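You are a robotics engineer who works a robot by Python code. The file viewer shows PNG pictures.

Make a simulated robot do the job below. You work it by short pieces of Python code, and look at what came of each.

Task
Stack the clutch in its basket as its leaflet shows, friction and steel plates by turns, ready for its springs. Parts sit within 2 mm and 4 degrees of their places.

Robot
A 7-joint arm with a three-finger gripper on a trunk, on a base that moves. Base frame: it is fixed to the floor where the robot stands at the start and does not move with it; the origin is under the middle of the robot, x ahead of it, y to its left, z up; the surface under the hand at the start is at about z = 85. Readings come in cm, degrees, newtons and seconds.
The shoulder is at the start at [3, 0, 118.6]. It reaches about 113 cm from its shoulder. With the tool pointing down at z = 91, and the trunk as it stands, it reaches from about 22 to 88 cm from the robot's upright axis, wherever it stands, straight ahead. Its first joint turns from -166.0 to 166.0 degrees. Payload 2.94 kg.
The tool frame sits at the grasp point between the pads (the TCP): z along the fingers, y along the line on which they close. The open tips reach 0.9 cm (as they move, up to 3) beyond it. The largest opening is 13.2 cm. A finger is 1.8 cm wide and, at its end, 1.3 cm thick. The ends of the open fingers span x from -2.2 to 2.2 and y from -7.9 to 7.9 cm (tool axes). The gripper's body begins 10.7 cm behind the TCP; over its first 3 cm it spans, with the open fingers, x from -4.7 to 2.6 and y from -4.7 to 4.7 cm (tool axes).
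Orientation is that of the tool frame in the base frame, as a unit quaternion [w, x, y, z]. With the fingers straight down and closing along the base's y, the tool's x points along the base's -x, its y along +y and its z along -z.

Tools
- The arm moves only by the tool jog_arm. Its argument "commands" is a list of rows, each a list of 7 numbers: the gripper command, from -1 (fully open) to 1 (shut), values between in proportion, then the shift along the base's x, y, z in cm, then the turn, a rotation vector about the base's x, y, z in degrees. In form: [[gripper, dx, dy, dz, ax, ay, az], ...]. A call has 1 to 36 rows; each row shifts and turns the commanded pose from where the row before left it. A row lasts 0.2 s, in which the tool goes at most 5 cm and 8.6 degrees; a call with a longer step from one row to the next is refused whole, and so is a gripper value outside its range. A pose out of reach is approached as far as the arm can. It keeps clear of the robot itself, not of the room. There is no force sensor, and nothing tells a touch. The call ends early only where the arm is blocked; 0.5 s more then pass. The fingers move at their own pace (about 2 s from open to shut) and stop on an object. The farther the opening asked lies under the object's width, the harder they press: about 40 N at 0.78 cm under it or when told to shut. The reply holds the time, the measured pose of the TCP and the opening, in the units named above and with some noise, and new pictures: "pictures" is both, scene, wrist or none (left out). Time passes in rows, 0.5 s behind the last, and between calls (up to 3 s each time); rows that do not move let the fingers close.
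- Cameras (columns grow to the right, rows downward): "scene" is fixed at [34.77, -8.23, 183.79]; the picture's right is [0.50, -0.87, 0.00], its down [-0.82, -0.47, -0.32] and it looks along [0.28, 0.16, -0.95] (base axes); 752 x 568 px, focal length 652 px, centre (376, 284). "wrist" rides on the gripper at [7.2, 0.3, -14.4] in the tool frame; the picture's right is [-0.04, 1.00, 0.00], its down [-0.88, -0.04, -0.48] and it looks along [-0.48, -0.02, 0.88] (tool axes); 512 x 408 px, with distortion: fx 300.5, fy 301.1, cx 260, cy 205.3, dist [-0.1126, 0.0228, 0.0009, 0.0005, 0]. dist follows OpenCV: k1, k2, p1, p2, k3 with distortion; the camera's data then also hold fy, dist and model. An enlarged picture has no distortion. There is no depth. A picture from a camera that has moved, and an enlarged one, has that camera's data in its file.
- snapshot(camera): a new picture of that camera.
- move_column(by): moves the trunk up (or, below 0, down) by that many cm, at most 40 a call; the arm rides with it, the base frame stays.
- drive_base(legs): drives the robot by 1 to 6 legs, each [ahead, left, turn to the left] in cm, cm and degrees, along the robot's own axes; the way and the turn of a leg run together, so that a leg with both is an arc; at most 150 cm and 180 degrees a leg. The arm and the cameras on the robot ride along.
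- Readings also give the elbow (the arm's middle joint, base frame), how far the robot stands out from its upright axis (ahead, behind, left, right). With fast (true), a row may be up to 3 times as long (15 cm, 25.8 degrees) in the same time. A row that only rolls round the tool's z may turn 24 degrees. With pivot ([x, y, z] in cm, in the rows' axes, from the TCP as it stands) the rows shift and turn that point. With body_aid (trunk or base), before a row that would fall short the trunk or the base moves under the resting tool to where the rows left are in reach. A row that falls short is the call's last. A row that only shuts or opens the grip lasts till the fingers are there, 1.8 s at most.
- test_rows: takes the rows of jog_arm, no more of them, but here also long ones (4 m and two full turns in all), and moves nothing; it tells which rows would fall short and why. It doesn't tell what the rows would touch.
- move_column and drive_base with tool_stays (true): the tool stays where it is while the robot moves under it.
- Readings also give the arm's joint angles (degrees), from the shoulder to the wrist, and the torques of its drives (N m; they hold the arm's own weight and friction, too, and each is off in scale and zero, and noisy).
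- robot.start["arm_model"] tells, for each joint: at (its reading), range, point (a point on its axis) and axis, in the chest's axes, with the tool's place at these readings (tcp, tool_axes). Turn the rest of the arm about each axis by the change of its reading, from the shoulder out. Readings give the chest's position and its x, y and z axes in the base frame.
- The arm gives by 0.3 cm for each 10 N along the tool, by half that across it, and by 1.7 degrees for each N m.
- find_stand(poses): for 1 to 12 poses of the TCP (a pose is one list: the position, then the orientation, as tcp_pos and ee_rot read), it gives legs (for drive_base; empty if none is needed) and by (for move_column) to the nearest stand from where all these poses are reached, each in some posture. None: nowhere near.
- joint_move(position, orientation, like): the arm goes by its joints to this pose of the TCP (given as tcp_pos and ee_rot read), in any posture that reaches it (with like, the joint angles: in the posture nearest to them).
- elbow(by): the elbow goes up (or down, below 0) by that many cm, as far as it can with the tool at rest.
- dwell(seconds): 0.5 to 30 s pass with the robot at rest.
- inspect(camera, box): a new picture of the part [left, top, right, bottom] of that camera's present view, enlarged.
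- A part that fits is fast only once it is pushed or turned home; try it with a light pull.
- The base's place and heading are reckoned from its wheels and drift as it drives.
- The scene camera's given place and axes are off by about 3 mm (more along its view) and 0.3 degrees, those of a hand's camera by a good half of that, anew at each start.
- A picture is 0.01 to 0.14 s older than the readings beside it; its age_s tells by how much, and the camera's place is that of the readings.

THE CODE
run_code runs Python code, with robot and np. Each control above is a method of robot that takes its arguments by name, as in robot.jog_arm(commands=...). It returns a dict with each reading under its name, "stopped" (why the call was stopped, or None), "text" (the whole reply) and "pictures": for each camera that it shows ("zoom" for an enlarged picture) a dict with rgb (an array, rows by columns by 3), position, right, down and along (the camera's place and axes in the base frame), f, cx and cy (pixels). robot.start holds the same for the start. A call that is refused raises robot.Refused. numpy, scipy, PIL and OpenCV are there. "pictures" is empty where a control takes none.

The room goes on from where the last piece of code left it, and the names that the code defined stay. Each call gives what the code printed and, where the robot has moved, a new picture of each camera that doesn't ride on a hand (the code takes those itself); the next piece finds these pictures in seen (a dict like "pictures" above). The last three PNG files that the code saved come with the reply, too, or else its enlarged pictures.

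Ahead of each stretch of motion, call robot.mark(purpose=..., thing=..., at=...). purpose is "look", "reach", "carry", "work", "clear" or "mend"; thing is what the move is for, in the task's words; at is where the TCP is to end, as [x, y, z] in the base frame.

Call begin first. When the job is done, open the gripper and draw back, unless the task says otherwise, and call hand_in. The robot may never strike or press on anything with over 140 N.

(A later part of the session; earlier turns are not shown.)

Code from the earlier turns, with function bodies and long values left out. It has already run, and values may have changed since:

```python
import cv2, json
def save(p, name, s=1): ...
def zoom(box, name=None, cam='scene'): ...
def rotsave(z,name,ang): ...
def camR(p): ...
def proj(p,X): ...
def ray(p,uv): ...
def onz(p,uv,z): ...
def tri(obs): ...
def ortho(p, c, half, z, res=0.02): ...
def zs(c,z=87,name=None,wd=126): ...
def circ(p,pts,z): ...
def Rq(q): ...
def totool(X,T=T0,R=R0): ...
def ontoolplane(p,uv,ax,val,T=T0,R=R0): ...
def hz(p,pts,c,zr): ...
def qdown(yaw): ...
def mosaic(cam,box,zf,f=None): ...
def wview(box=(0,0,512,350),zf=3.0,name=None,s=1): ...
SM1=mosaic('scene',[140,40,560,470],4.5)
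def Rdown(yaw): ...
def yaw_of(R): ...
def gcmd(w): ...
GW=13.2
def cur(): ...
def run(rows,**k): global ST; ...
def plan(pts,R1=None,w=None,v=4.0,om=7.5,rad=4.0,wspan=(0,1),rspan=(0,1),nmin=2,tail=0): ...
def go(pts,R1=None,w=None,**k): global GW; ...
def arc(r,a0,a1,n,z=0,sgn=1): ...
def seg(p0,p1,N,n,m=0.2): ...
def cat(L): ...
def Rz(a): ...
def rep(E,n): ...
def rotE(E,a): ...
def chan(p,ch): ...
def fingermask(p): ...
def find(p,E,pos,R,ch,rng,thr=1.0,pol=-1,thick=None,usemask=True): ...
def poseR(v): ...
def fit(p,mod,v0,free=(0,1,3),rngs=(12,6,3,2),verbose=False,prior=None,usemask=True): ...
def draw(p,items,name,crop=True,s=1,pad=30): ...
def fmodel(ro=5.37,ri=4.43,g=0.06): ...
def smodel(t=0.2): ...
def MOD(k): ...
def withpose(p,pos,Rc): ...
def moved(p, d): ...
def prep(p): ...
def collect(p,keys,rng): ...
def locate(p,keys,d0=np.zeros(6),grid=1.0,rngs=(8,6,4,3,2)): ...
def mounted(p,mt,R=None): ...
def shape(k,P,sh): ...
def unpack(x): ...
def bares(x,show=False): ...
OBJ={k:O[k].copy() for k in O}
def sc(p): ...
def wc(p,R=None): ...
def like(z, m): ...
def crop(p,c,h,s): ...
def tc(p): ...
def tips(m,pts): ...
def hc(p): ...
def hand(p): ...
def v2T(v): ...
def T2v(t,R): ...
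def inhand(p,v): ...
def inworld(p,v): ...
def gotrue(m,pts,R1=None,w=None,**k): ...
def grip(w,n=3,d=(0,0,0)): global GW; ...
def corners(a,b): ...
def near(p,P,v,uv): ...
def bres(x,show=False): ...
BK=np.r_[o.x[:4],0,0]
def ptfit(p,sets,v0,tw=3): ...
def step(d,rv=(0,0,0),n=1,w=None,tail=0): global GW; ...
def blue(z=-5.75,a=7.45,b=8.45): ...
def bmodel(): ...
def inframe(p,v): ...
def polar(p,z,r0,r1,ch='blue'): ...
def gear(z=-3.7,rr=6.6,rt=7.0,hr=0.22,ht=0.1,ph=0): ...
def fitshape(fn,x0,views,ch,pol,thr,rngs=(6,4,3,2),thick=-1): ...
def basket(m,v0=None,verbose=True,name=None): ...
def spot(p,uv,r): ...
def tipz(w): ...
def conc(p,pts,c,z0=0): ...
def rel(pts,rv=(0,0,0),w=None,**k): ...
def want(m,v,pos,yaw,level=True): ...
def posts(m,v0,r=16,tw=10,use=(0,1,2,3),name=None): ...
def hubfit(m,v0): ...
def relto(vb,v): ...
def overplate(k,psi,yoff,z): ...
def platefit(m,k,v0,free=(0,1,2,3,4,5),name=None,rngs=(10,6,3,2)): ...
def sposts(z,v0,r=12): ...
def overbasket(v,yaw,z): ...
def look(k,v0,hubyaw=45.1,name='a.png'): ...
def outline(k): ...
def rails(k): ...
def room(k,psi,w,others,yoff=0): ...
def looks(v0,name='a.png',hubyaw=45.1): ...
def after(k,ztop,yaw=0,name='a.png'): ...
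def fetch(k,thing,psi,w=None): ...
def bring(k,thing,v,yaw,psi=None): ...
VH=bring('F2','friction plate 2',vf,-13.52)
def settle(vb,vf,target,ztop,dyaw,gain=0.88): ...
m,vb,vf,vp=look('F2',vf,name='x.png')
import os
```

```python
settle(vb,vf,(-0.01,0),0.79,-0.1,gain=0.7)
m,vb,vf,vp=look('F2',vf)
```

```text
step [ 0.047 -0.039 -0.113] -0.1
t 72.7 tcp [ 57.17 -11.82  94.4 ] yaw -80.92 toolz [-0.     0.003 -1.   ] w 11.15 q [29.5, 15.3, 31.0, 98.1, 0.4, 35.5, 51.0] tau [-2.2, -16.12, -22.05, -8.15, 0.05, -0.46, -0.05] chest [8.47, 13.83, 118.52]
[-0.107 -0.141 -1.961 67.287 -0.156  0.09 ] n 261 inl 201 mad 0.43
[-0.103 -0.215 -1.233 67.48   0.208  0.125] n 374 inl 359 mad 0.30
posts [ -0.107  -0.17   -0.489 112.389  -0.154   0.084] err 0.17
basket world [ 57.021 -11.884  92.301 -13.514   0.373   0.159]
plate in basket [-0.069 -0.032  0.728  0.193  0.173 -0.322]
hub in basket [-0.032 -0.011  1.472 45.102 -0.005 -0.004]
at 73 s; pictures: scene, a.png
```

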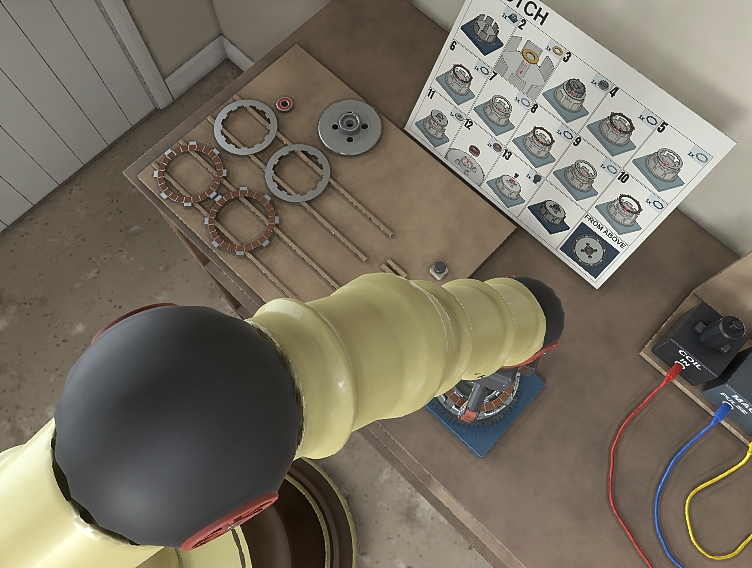

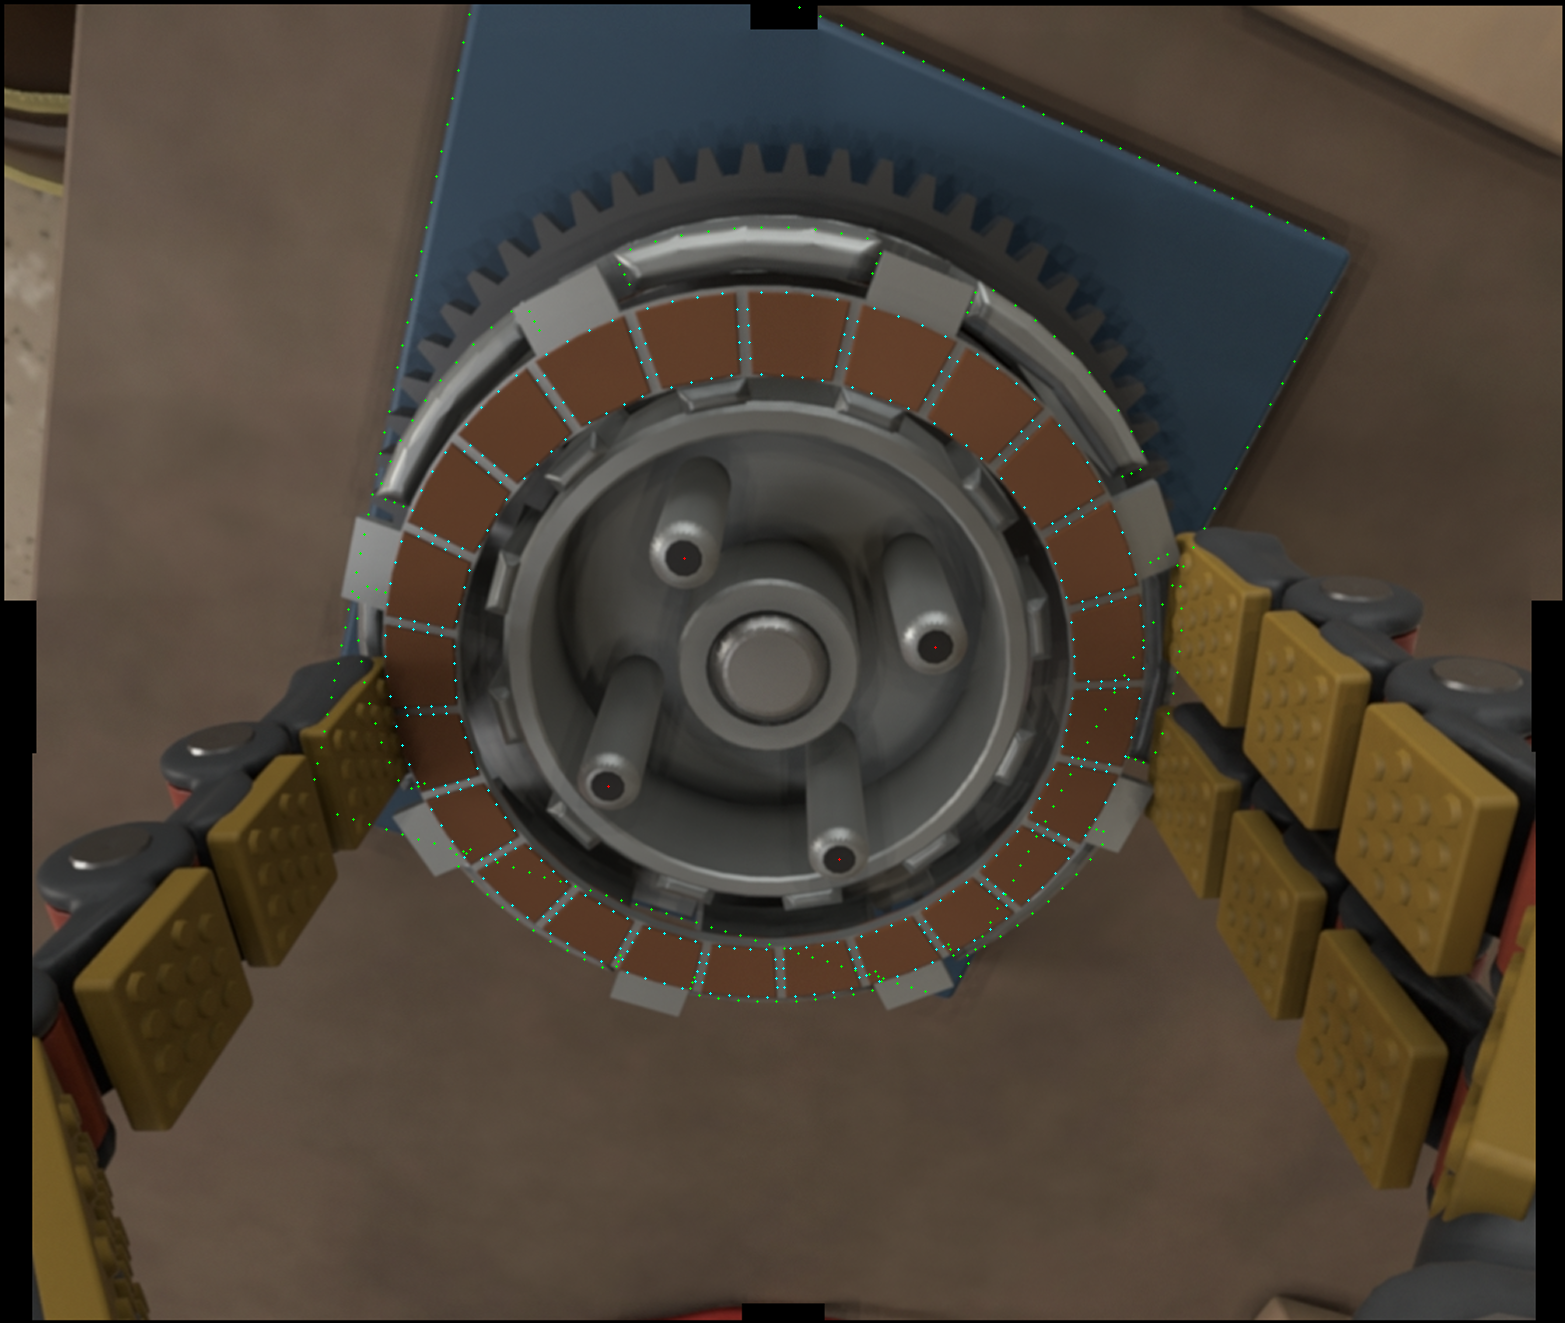

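```python
robot.mark(purpose='clear',thing='friction plate 2',at=list(map(float,cur()[0])))
grip(11.7,3)
m=after('F2',-1.67)
q=inframe(sc(SM1),np.r_[OBJ['S2'][:3],-14,0,0]);im=ortho(q,[0,4],15,-0.22,0.025)
for a in(-3.1,-2.5,2.5,3.1): cv2.line(im,(0,int(599.5-a/0.025)),(1200,int(599.5-a/0.025)),(0,255,0),1)
save(im,'b.png')
```

```text
t 74.1 tcp [ 57.08 -11.91  94.32] yaw -80.92 toolz [-0.002  0.004 -1.   ] w 11.67 q [29.5, 15.3, 31.0, 98.0, 0.4, 35.7, 50.9] tau [-1.87, -16.79, -21.89, -7.9, 0.17, -0.38, -0.04] chest [8.48, 13.82, 118.52]
[-0.168 -0.135 -1.992 67.26  -0.032  0.079] n 251 inl 208 mad 0.44
posts [ -0.175  -0.158  -0.494 112.392  -0.031   0.07 ] err 0.20
hub in basket [-0.025 -0.001  1.498 45.132 -0.009 -0.004]
[-0.191 -0.069 -3.616 67.362 -0.03  -0.489] n 305 inl 298 mad 0.31
in basket [ 0.054  0.045 -1.624  0.102 -0.523 -0.221]
at 74 s; pictures: scene, a.png, b.png
```

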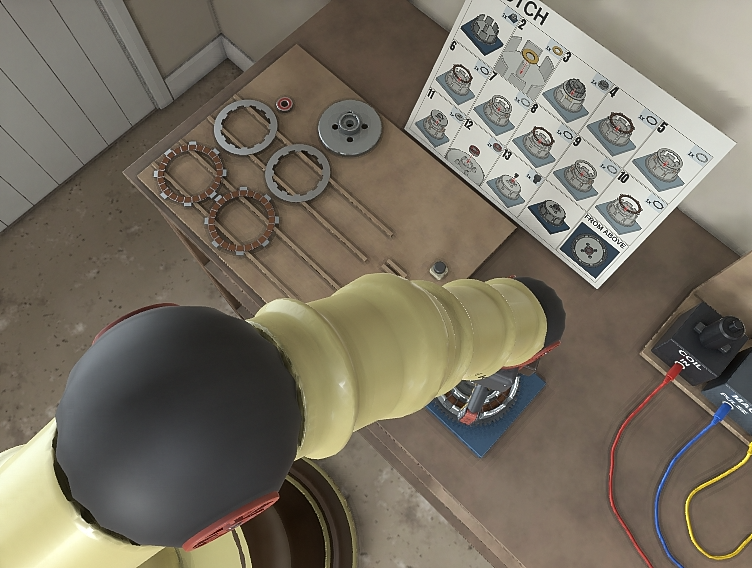

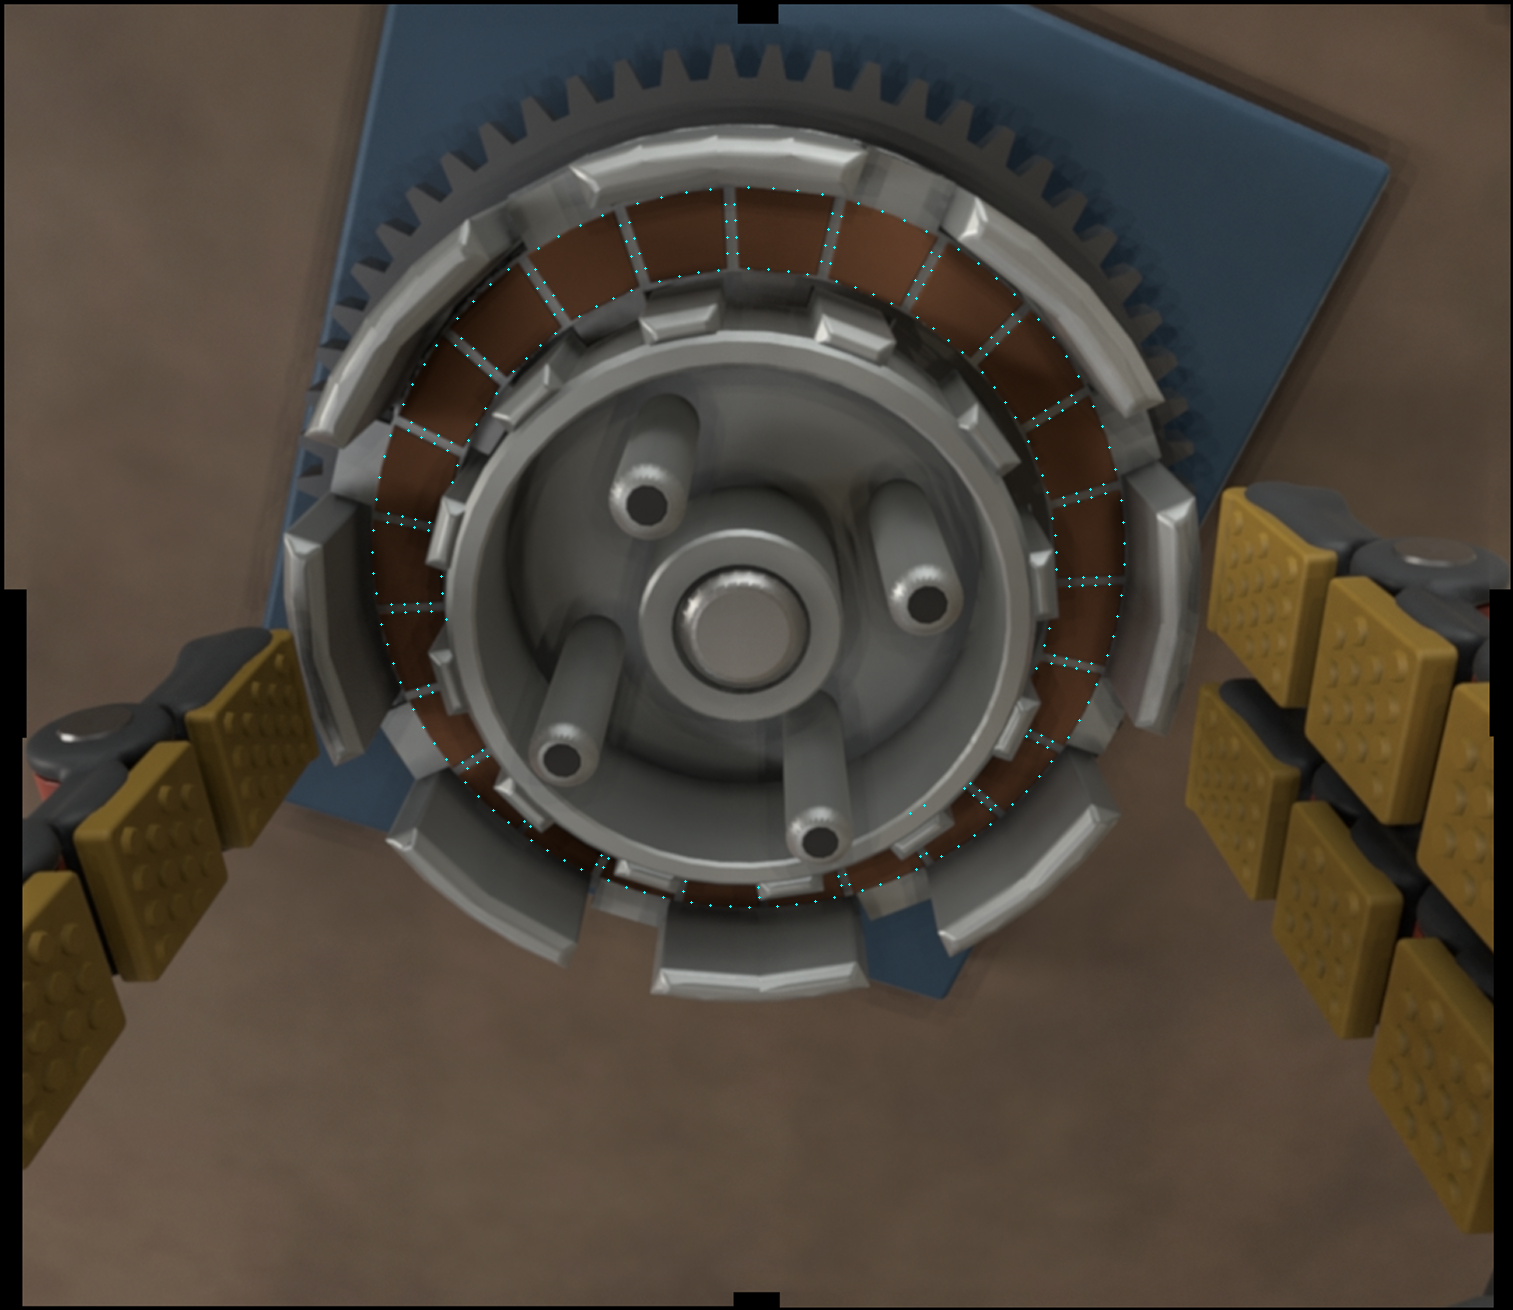

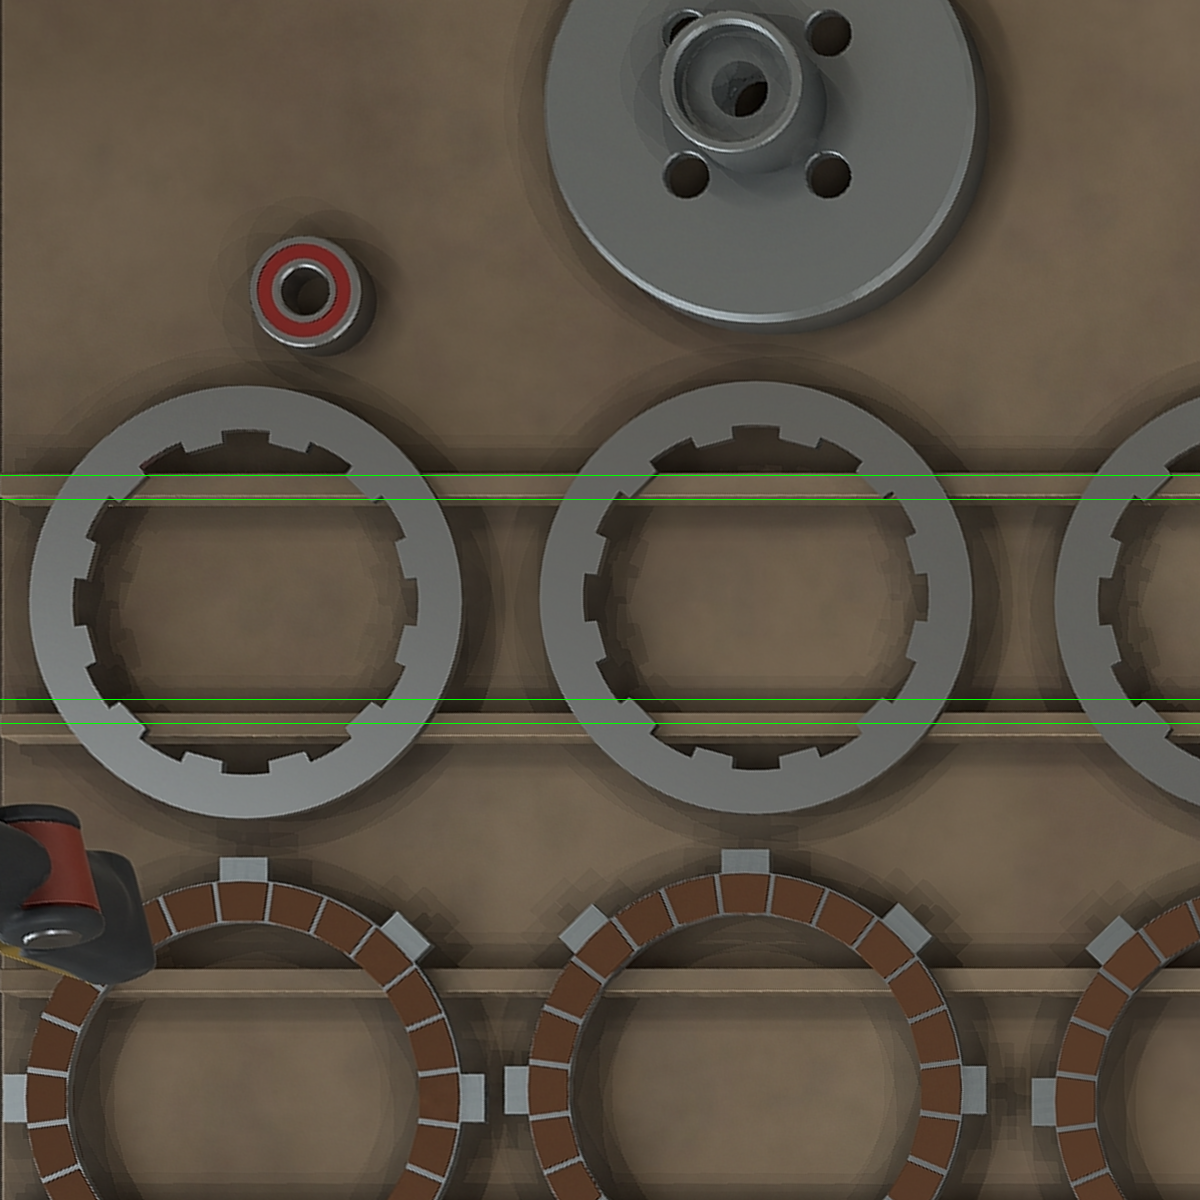

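```python
vf=fetch('S3','steel plate 2',-76)
```

```text
t 78.8 tcp [76.19 41.58 91.33] yaw -76.35 toolz [-0.001 -0.002 -1.   ] w 11.67 q [-23.0, 40.1, 22.1, 68.6, 0.0, 49.0, 99.3] tau [-1.93, -24.32, -25.89, -9.83, 0.14, -0.45, -0.03] chest [8.8, 14.23, 118.55]
[ 0.088  0.15  -4.326 77.358  0.163 -0.004] n 264 inl 260 mad 0.18
[76.249 41.708 86.965  1.18  -0.023  0.077] [76.191 41.627 86.931  1.009  0.001  0.041]
scene posts [ 56.892 -11.722  31.603] 0.2
[ 0.17  -0.049 -2.977] [ 0.036 -0.159  0.349]
t 80.0 tcp [76.43 41.65 88.38] yaw -75.78 toolz [ 0.006  0.001 -1.   ] w 11.67 q [-23.0, 42.1, 23.0, 67.9, 0.0, 46.3, 98.7] tau [-1.89, -23.98, -25.82, -9.58, 0.07, -0.29, -0.01] chest [8.79, 14.24, 118.55]
[ 0.016 -0.012 -1.353 76.882 -0.249 -0.155] n 263 inl 259 mad 0.26
at 80 s; pictures: scene, b.png, a.png
```

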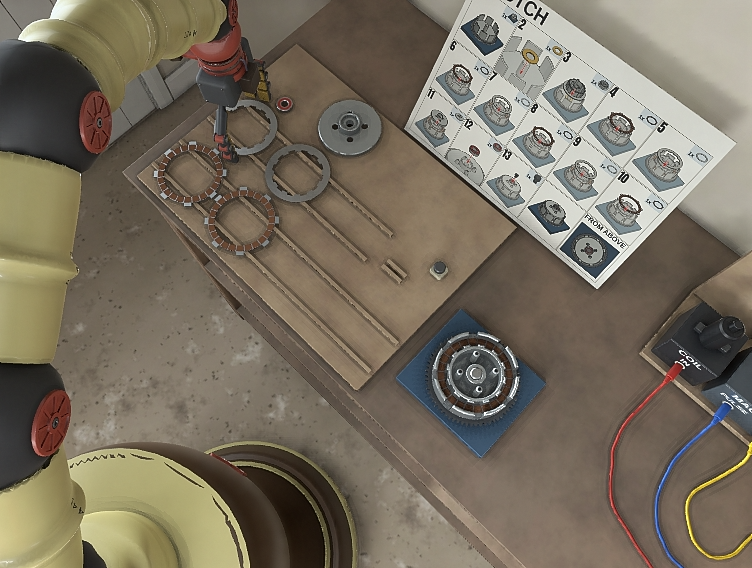

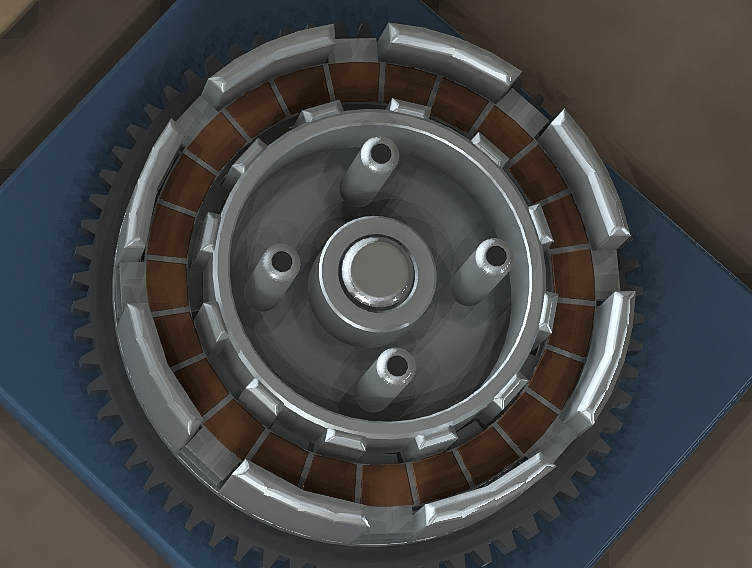

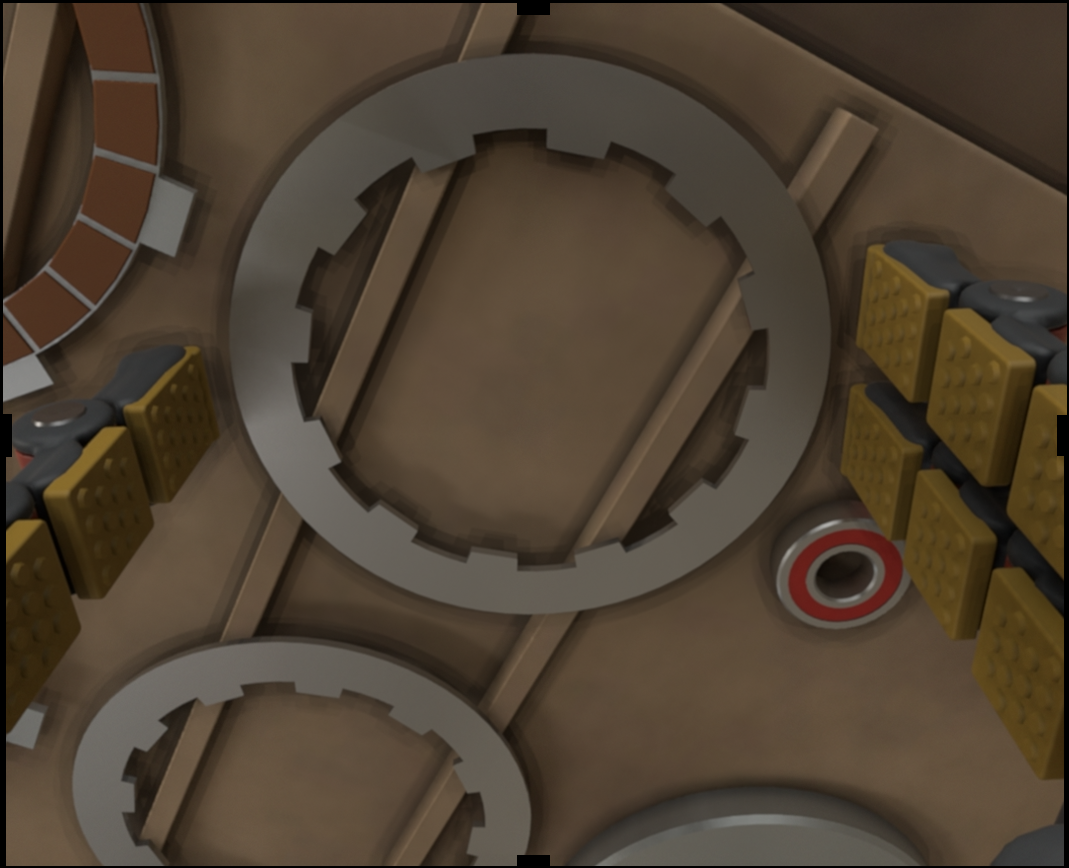

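```python
BW=np.array([56.84,-11.8])
VH=bring('S3','steel plate 2',vf,1.6)
m,vb,vf,vp=looks(VH)
```

```text
t 81.5 tcp [76.44 41.61 88.32] yaw -75.78 toolz [ 0.004 -0.001 -1.   ] w 10.74 q [-23.0, 42.2, 22.9, 67.8, -0.1, 46.6, 98.8] tau [-2.12, -24.45, -25.5, -8.71, 0.09, -0.45, -0.04] chest [8.81, 14.24, 118.55]
[-0.028 -0.022 -1.391 76.914 -0.122 -0.035] n 240 inl 236 mad 0.31
t 87.1 tcp [ 56.87 -11.63  95.06] yaw -75.37 toolz [-0.001 -0.007 -1.   ] w 10.74 q [29.2, 14.6, 30.3, 99.0, -0.3, 35.7, 46.2] tau [-1.26, -16.81, -21.68, -7.91, 0.23, -0.41, -0.1] chest [8.57, 13.83, 118.48]
[-0.027 -0.03  -2.684 61.69  -0.042  0.592] n 216 inl 172 mad 0.35
[-0.027 -0.023 -1.396 76.94  -0.138  0.015] n 239 inl 217 mad 0.42
posts [ -0.019  -0.054  -1.202 106.794  -0.043   0.588] err 0.11
basket world [ 56.805 -11.762  92.352 -13.484   0.349   0.195]
hub in basket [-0.025 -0.006  1.482 45.104 -0.004 -0.001]
plate in basket before [-0.001  0.016  1.293 15.223 -0.59  -0.227] yaw to hub 0.12
plate in basket now [-0.001  0.014  1.288 15.249 -0.554 -0.189] yaw to hub 0.15
at 87 s; pictures: scene, a.png
```

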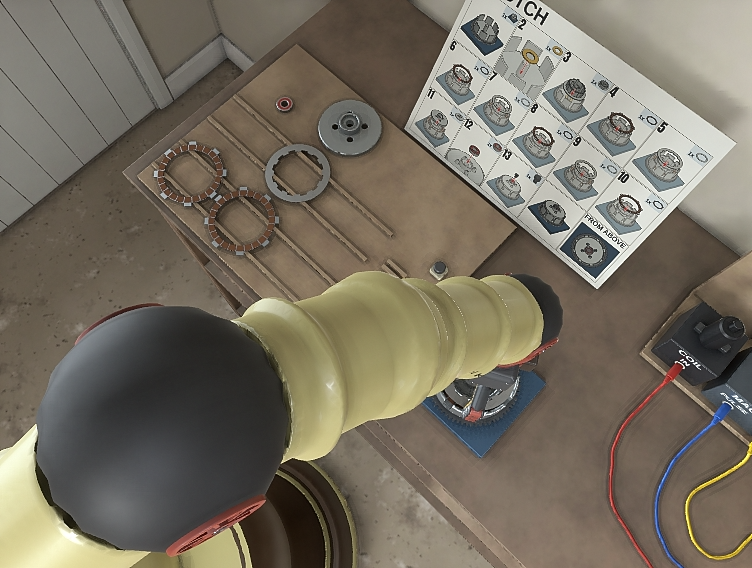

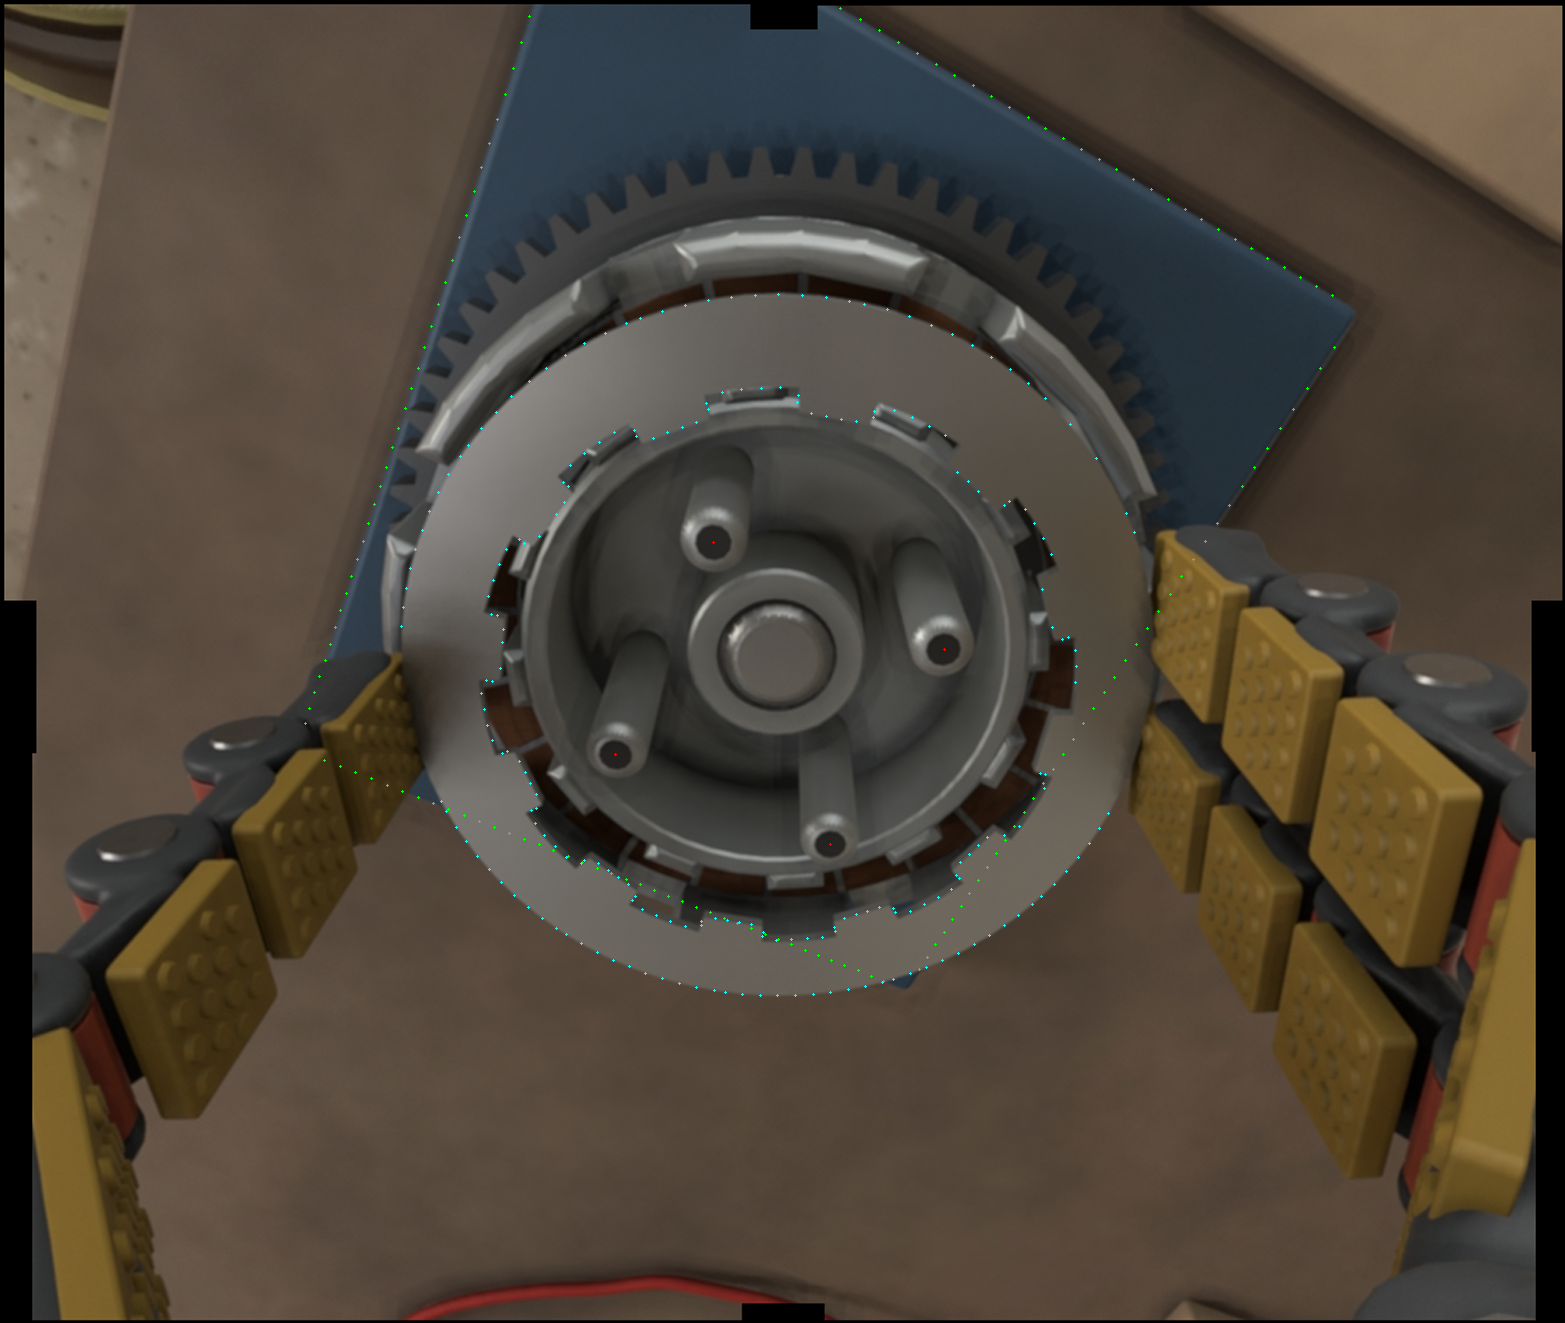

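```python
def finish(k,thing,vb,vf,wopen,ztop):
    F=k[0]=='F';tg=(-0.012,0) if F else (-0.024,-0.008)
    x=relto(vb,vf);e=(x[3]+22.5)%45-22.5 if F else (x[3]-45.1+15)%30-15
    settle(vb,vf,tg,0.78,-e if abs(e)>0.3 else 0)
    m,vb,vf,vp=look(k,vf,name='b.png') if F else looks(vf,name='b.png')
    x=relto(vb,vf);e=(x[3]+22.5)%45-22.5 if F else (x[3]-45.1+15)%30-15
    if np.linalg.norm(x[:2]-tg)<0.075 and abs(e)<0.45 and x[2]<0.92:
        robot.mark(purpose='clear',thing=thing,at=list(map(float,cur()[0])))
        grip(wopen,4 if wopen-GW>1.3 else 3);after(k,ztop);print('released')
    else: print('HELD, not released')
    return vb,vf
vb,vf=finish('S3','steel plate 2',vb,vf,12.1,-1.44)
```

```text
step [-0.025 -0.014 -0.508] 0
t 87.9 tcp [ 56.87 -11.69  94.73] yaw -75.37 toolz [ 0.001 -0.006 -1.   ] w 10.74 q [29.2, 14.9, 30.6, 99.0, -0.2, 35.2, 46.2] tau [-1.15, -16.1, -22.02, -7.98, 0.09, -0.55, -0.06] chest [8.56, 13.83, 118.48]
[ 0.022  0.019 -2.257 61.679 -0.08   0.56 ] n 243 inl 197 mad 0.36
[-0.028 -0.022 -1.384 76.86  -0.301  0.081] n 237 inl 209 mad 0.45
posts [  0.032  -0.007  -0.789 106.784  -0.078   0.555] err 0.13
basket world [ 56.73  -11.819  92.422 -13.557   0.371   0.18 ]
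hub in basket [-0.027 -0.01   1.468 45.105 -0.004 -0.004]
plate in basket before [-0.065  0.03   0.861 15.26  -0.508 -0.207] yaw to hub 0.16
plate in basket now [-0.065  0.031  0.873 15.179 -0.526 -0.032] yaw to hub 0.07
t 89.5 tcp [ 56.78 -11.82  94.66] yaw -75.37 toolz [ 0.001 -0.006 -1.   ] w 12.02 q [29.3, 15.0, 30.5, 98.8, -0.2, 35.3, 46.1] tau [-1.65, -16.35, -21.76, -7.93, 0.12, -0.39, -0.04] chest [8.56, 13.83, 118.48]
[-0.028 -0.03  -2.275 61.678 -0.015  0.514] n 274 inl 232 mad 0.36
posts [ -0.02   -0.056  -0.791 106.817  -0.016   0.504] err 0.20
hub in basket [-0.026 -0.007  1.484 45.139 -0.009 -0.004]
[ -0.07   -0.011  -3.74  106.311   0.031   0.034] n 211 inl 170 mad 0.40
in basket [ 0.003  0.035 -1.466 44.634 -0.401 -0.268]
released
at 90 s; pictures: scene, b.png, a.png
```

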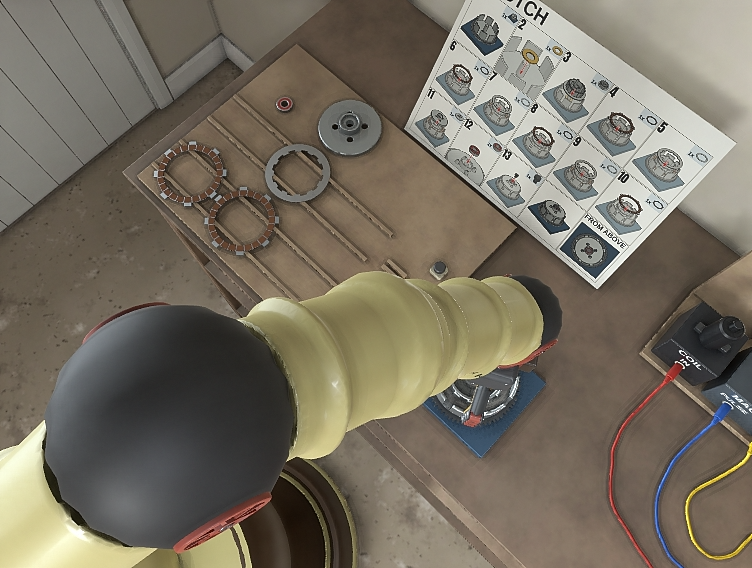

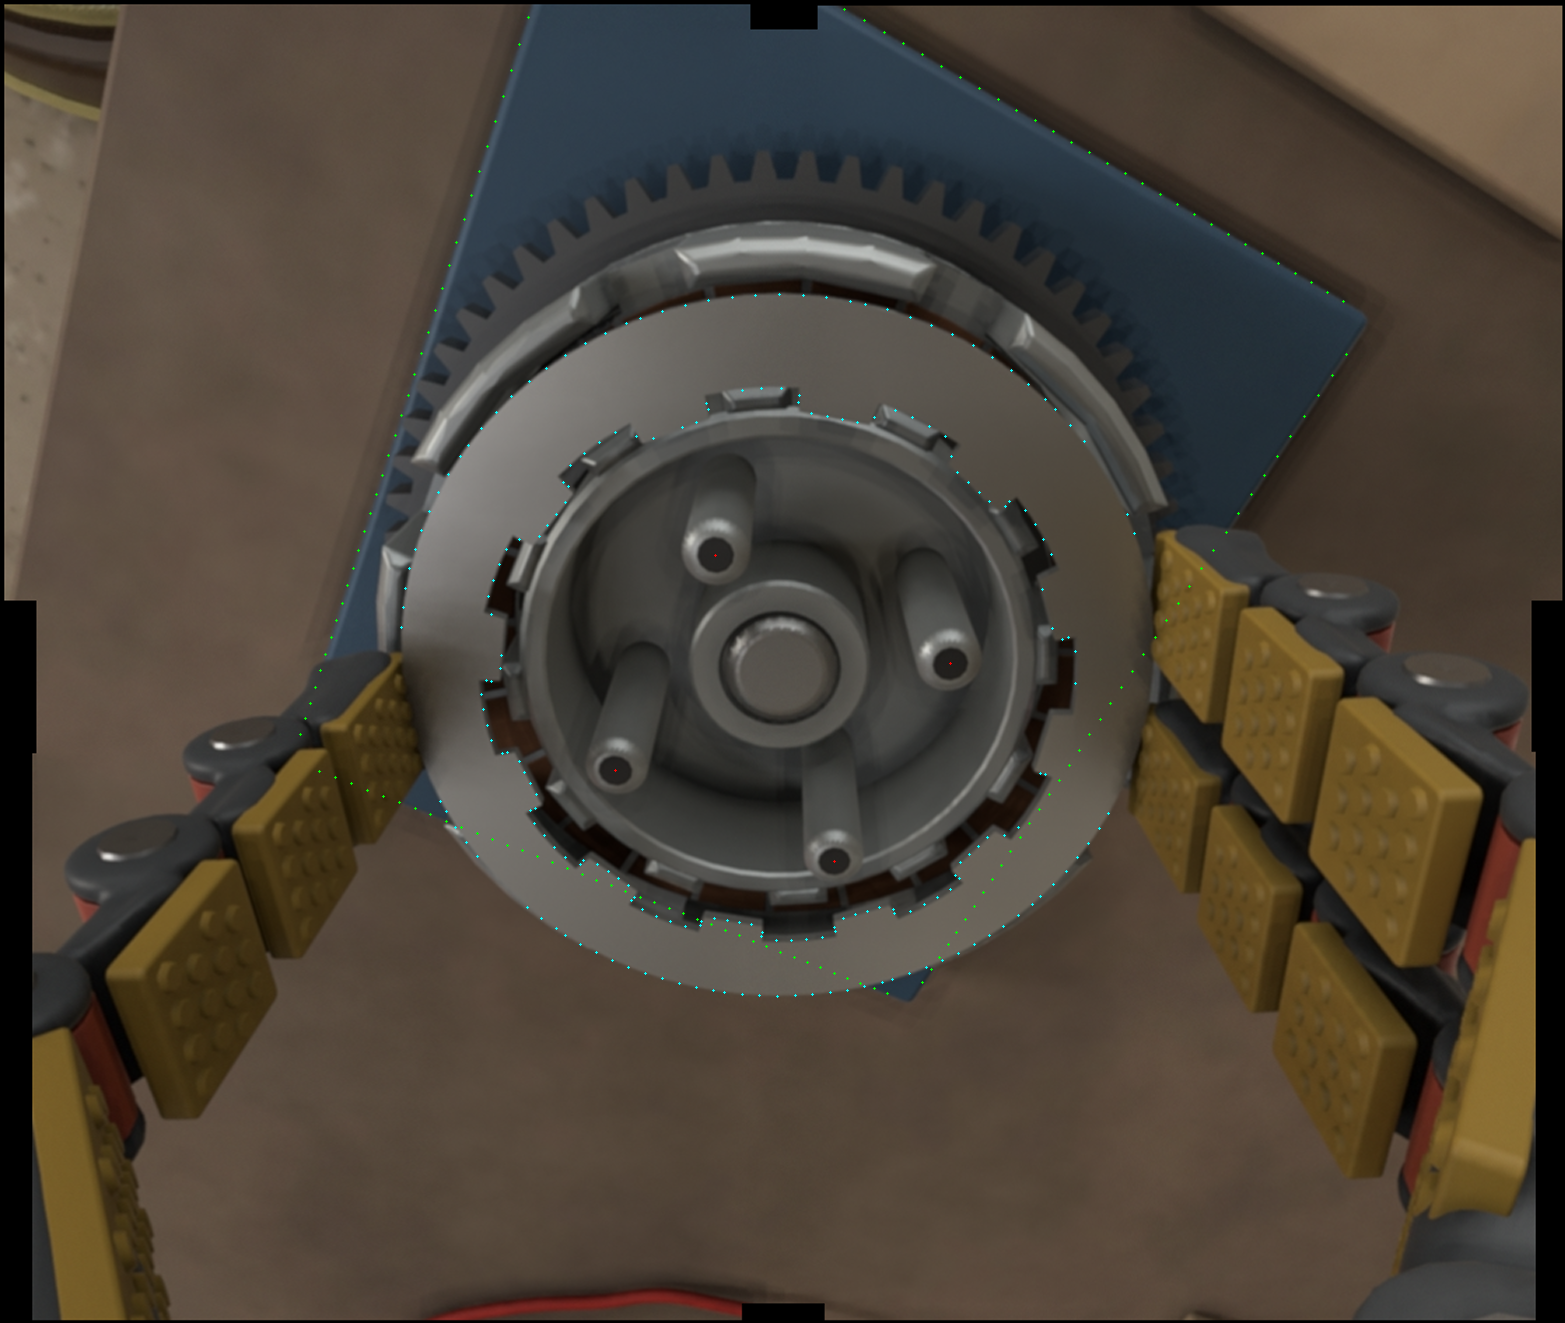

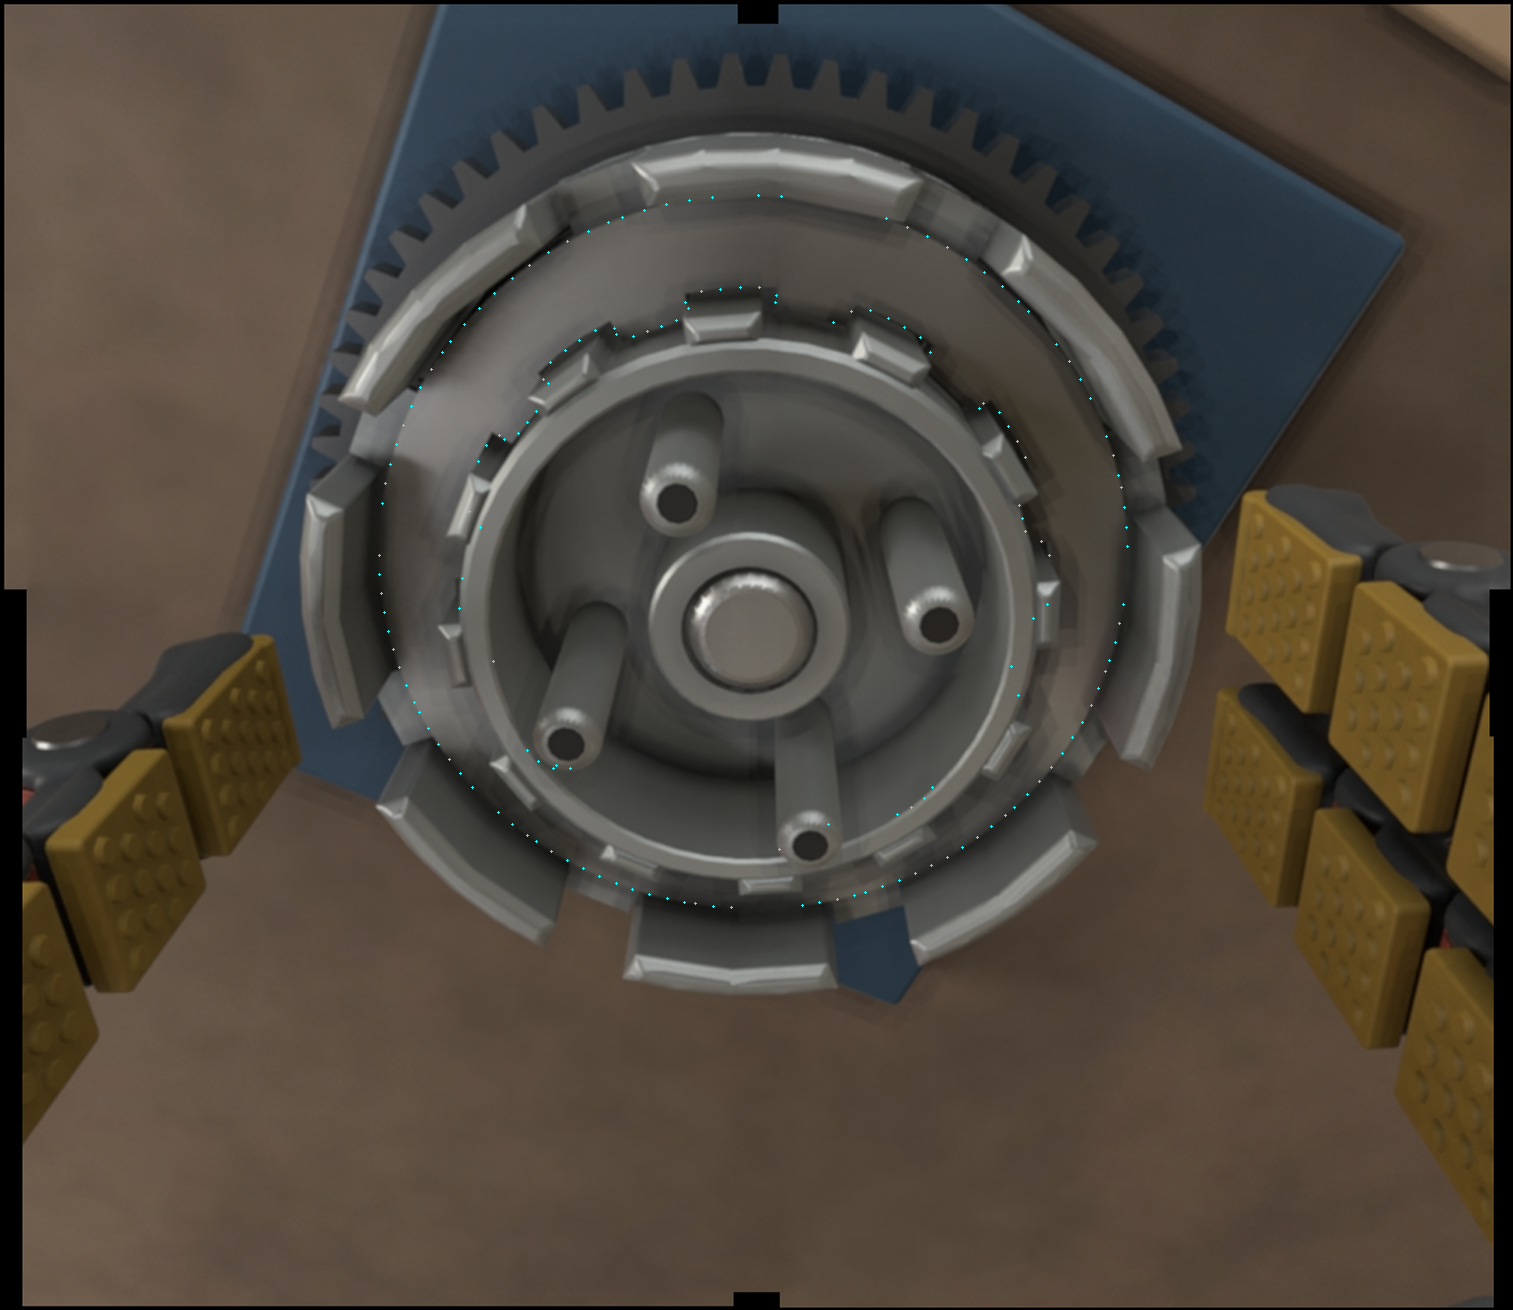

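```python
print(room('F4',-81.46,12.1,['F3','S2'],-.2))
vf=fetch('F4','friction plate 3',-81.46)
```

```text
('rails', np.float64(1.53))
t 94.3 tcp [64.46 44.75 91.11] yaw -81.24 toolz [ 0.003  0.    -1.   ] w 12.02 q [-30.0, 27.7, 28.1, 84.2, -0.1, 39.3, 111.4] tau [-1.34, -20.64, -23.76, -8.45, 0.12, -0.5, -0.03] chest [8.59, 14.36, 118.48]
[ 0.134 -0.252 -4.115 67.363 -0.229 -0.079] n 384 inl 381 mad 0.34
[ 64.237  44.634  87.103 -13.844  -0.002   0.022] [ 64.17   44.618  87.054 -13.967   0.001   0.041]
scene posts [ 56.893 -11.721  31.653] 0.18
[-0.017 -0.133 -2.906] [-0.113  0.215 -0.13 ]
t 95.3 tcp [64.57 44.64 88.32] yaw -81.24 toolz [-0.002 -0.006 -1.   ] w 12.02 q [-29.9, 31.1, 27.4, 84.2, -0.2, 37.4, 111.3] tau [-1.62, -20.89, -23.63, -8.15, 0.03, -0.46, 0.01] chest [8.6, 14.37, 118.49]
[-0.068 -0.178 -1.232 67.363  0.379  0.147] n 384 inl 354 mad 0.34
at 95 s; pictures: scene, b.png, a.png
```

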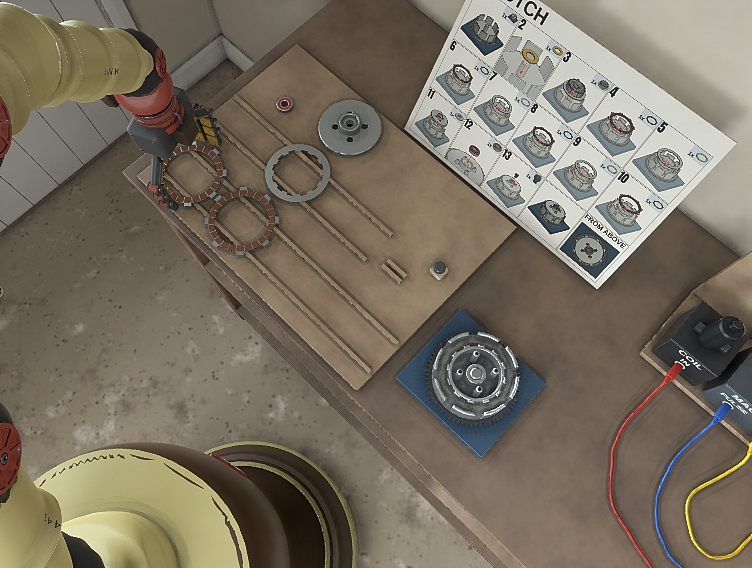

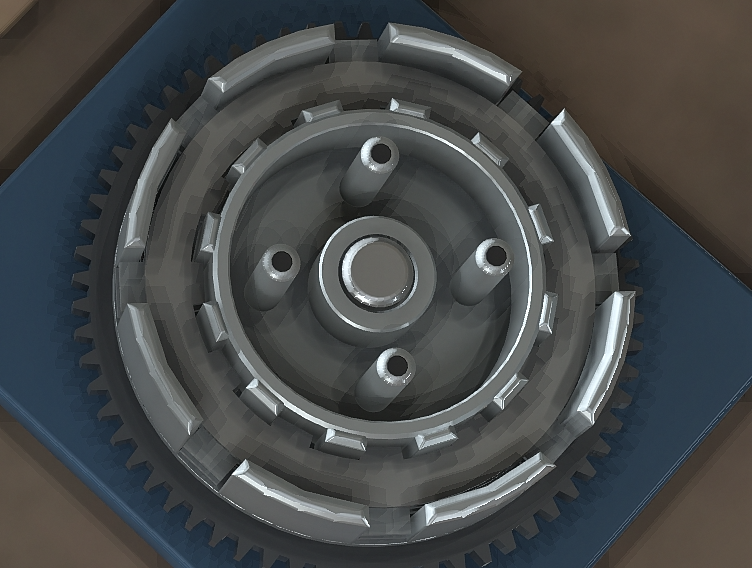

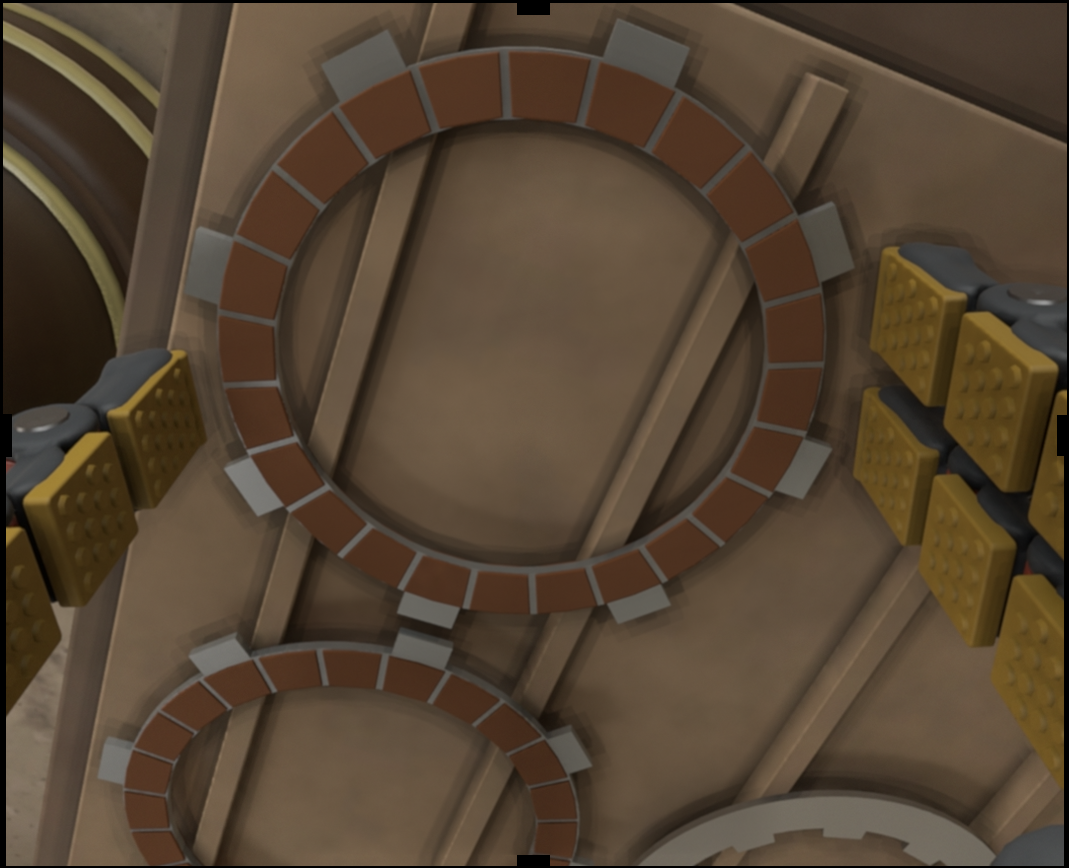

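```python
VH=bring('F4','friction plate 3',vf,-13.52)
m,vb,vf,vp=look('F4',VH)
```

```text
t 97.2 tcp [64.58 44.63 88.28] yaw -81.40 toolz [-0.004  0.001 -1.   ] w 11.15 q [-29.7, 31.0, 27.5, 84.3, 0.3, 37.1, 110.8] tau [-2.62, -20.33, -23.82, -8.63, 0.12, -0.5, -0.07] chest [8.61, 14.37, 118.48]
[-0.017 -0.213 -1.159 67.406  0.387  0.195] n 369 inl 339 mad 0.36
t 102.8 tcp [ 56.9  -11.71  94.88] yaw -81.24 toolz [ 0.003  0.    -1.   ] w 11.15 q [29.4, 14.5, 30.8, 98.6, 0.4, 35.7, 51.5] tau [-1.32, -16.44, -22.04, -8.43, 0.18, -0.46, -0.1] chest [8.54, 13.87, 118.55]
[-0.005 -0.076 -2.741 67.642 -0.357  0.685] n 218 inl 171 mad 0.50
[-0.013 -0.211 -1.165 67.397  0.352  0.187] n 368 inl 353 mad 0.35
posts [ -0.032  -0.075  -1.108 112.842  -0.357   0.67 ] err 0.35
basket world [ 56.846 -11.791  92.269 -13.644   0.717   0.33 ]
plate in basket [-0.144 -0.031  1.574 -0.242 -0.191 -0.845]
hub in basket [-0.026  0.04   1.632 45.2   -0.014 -0.006]
at 103 s; pictures: scene, a.png
```

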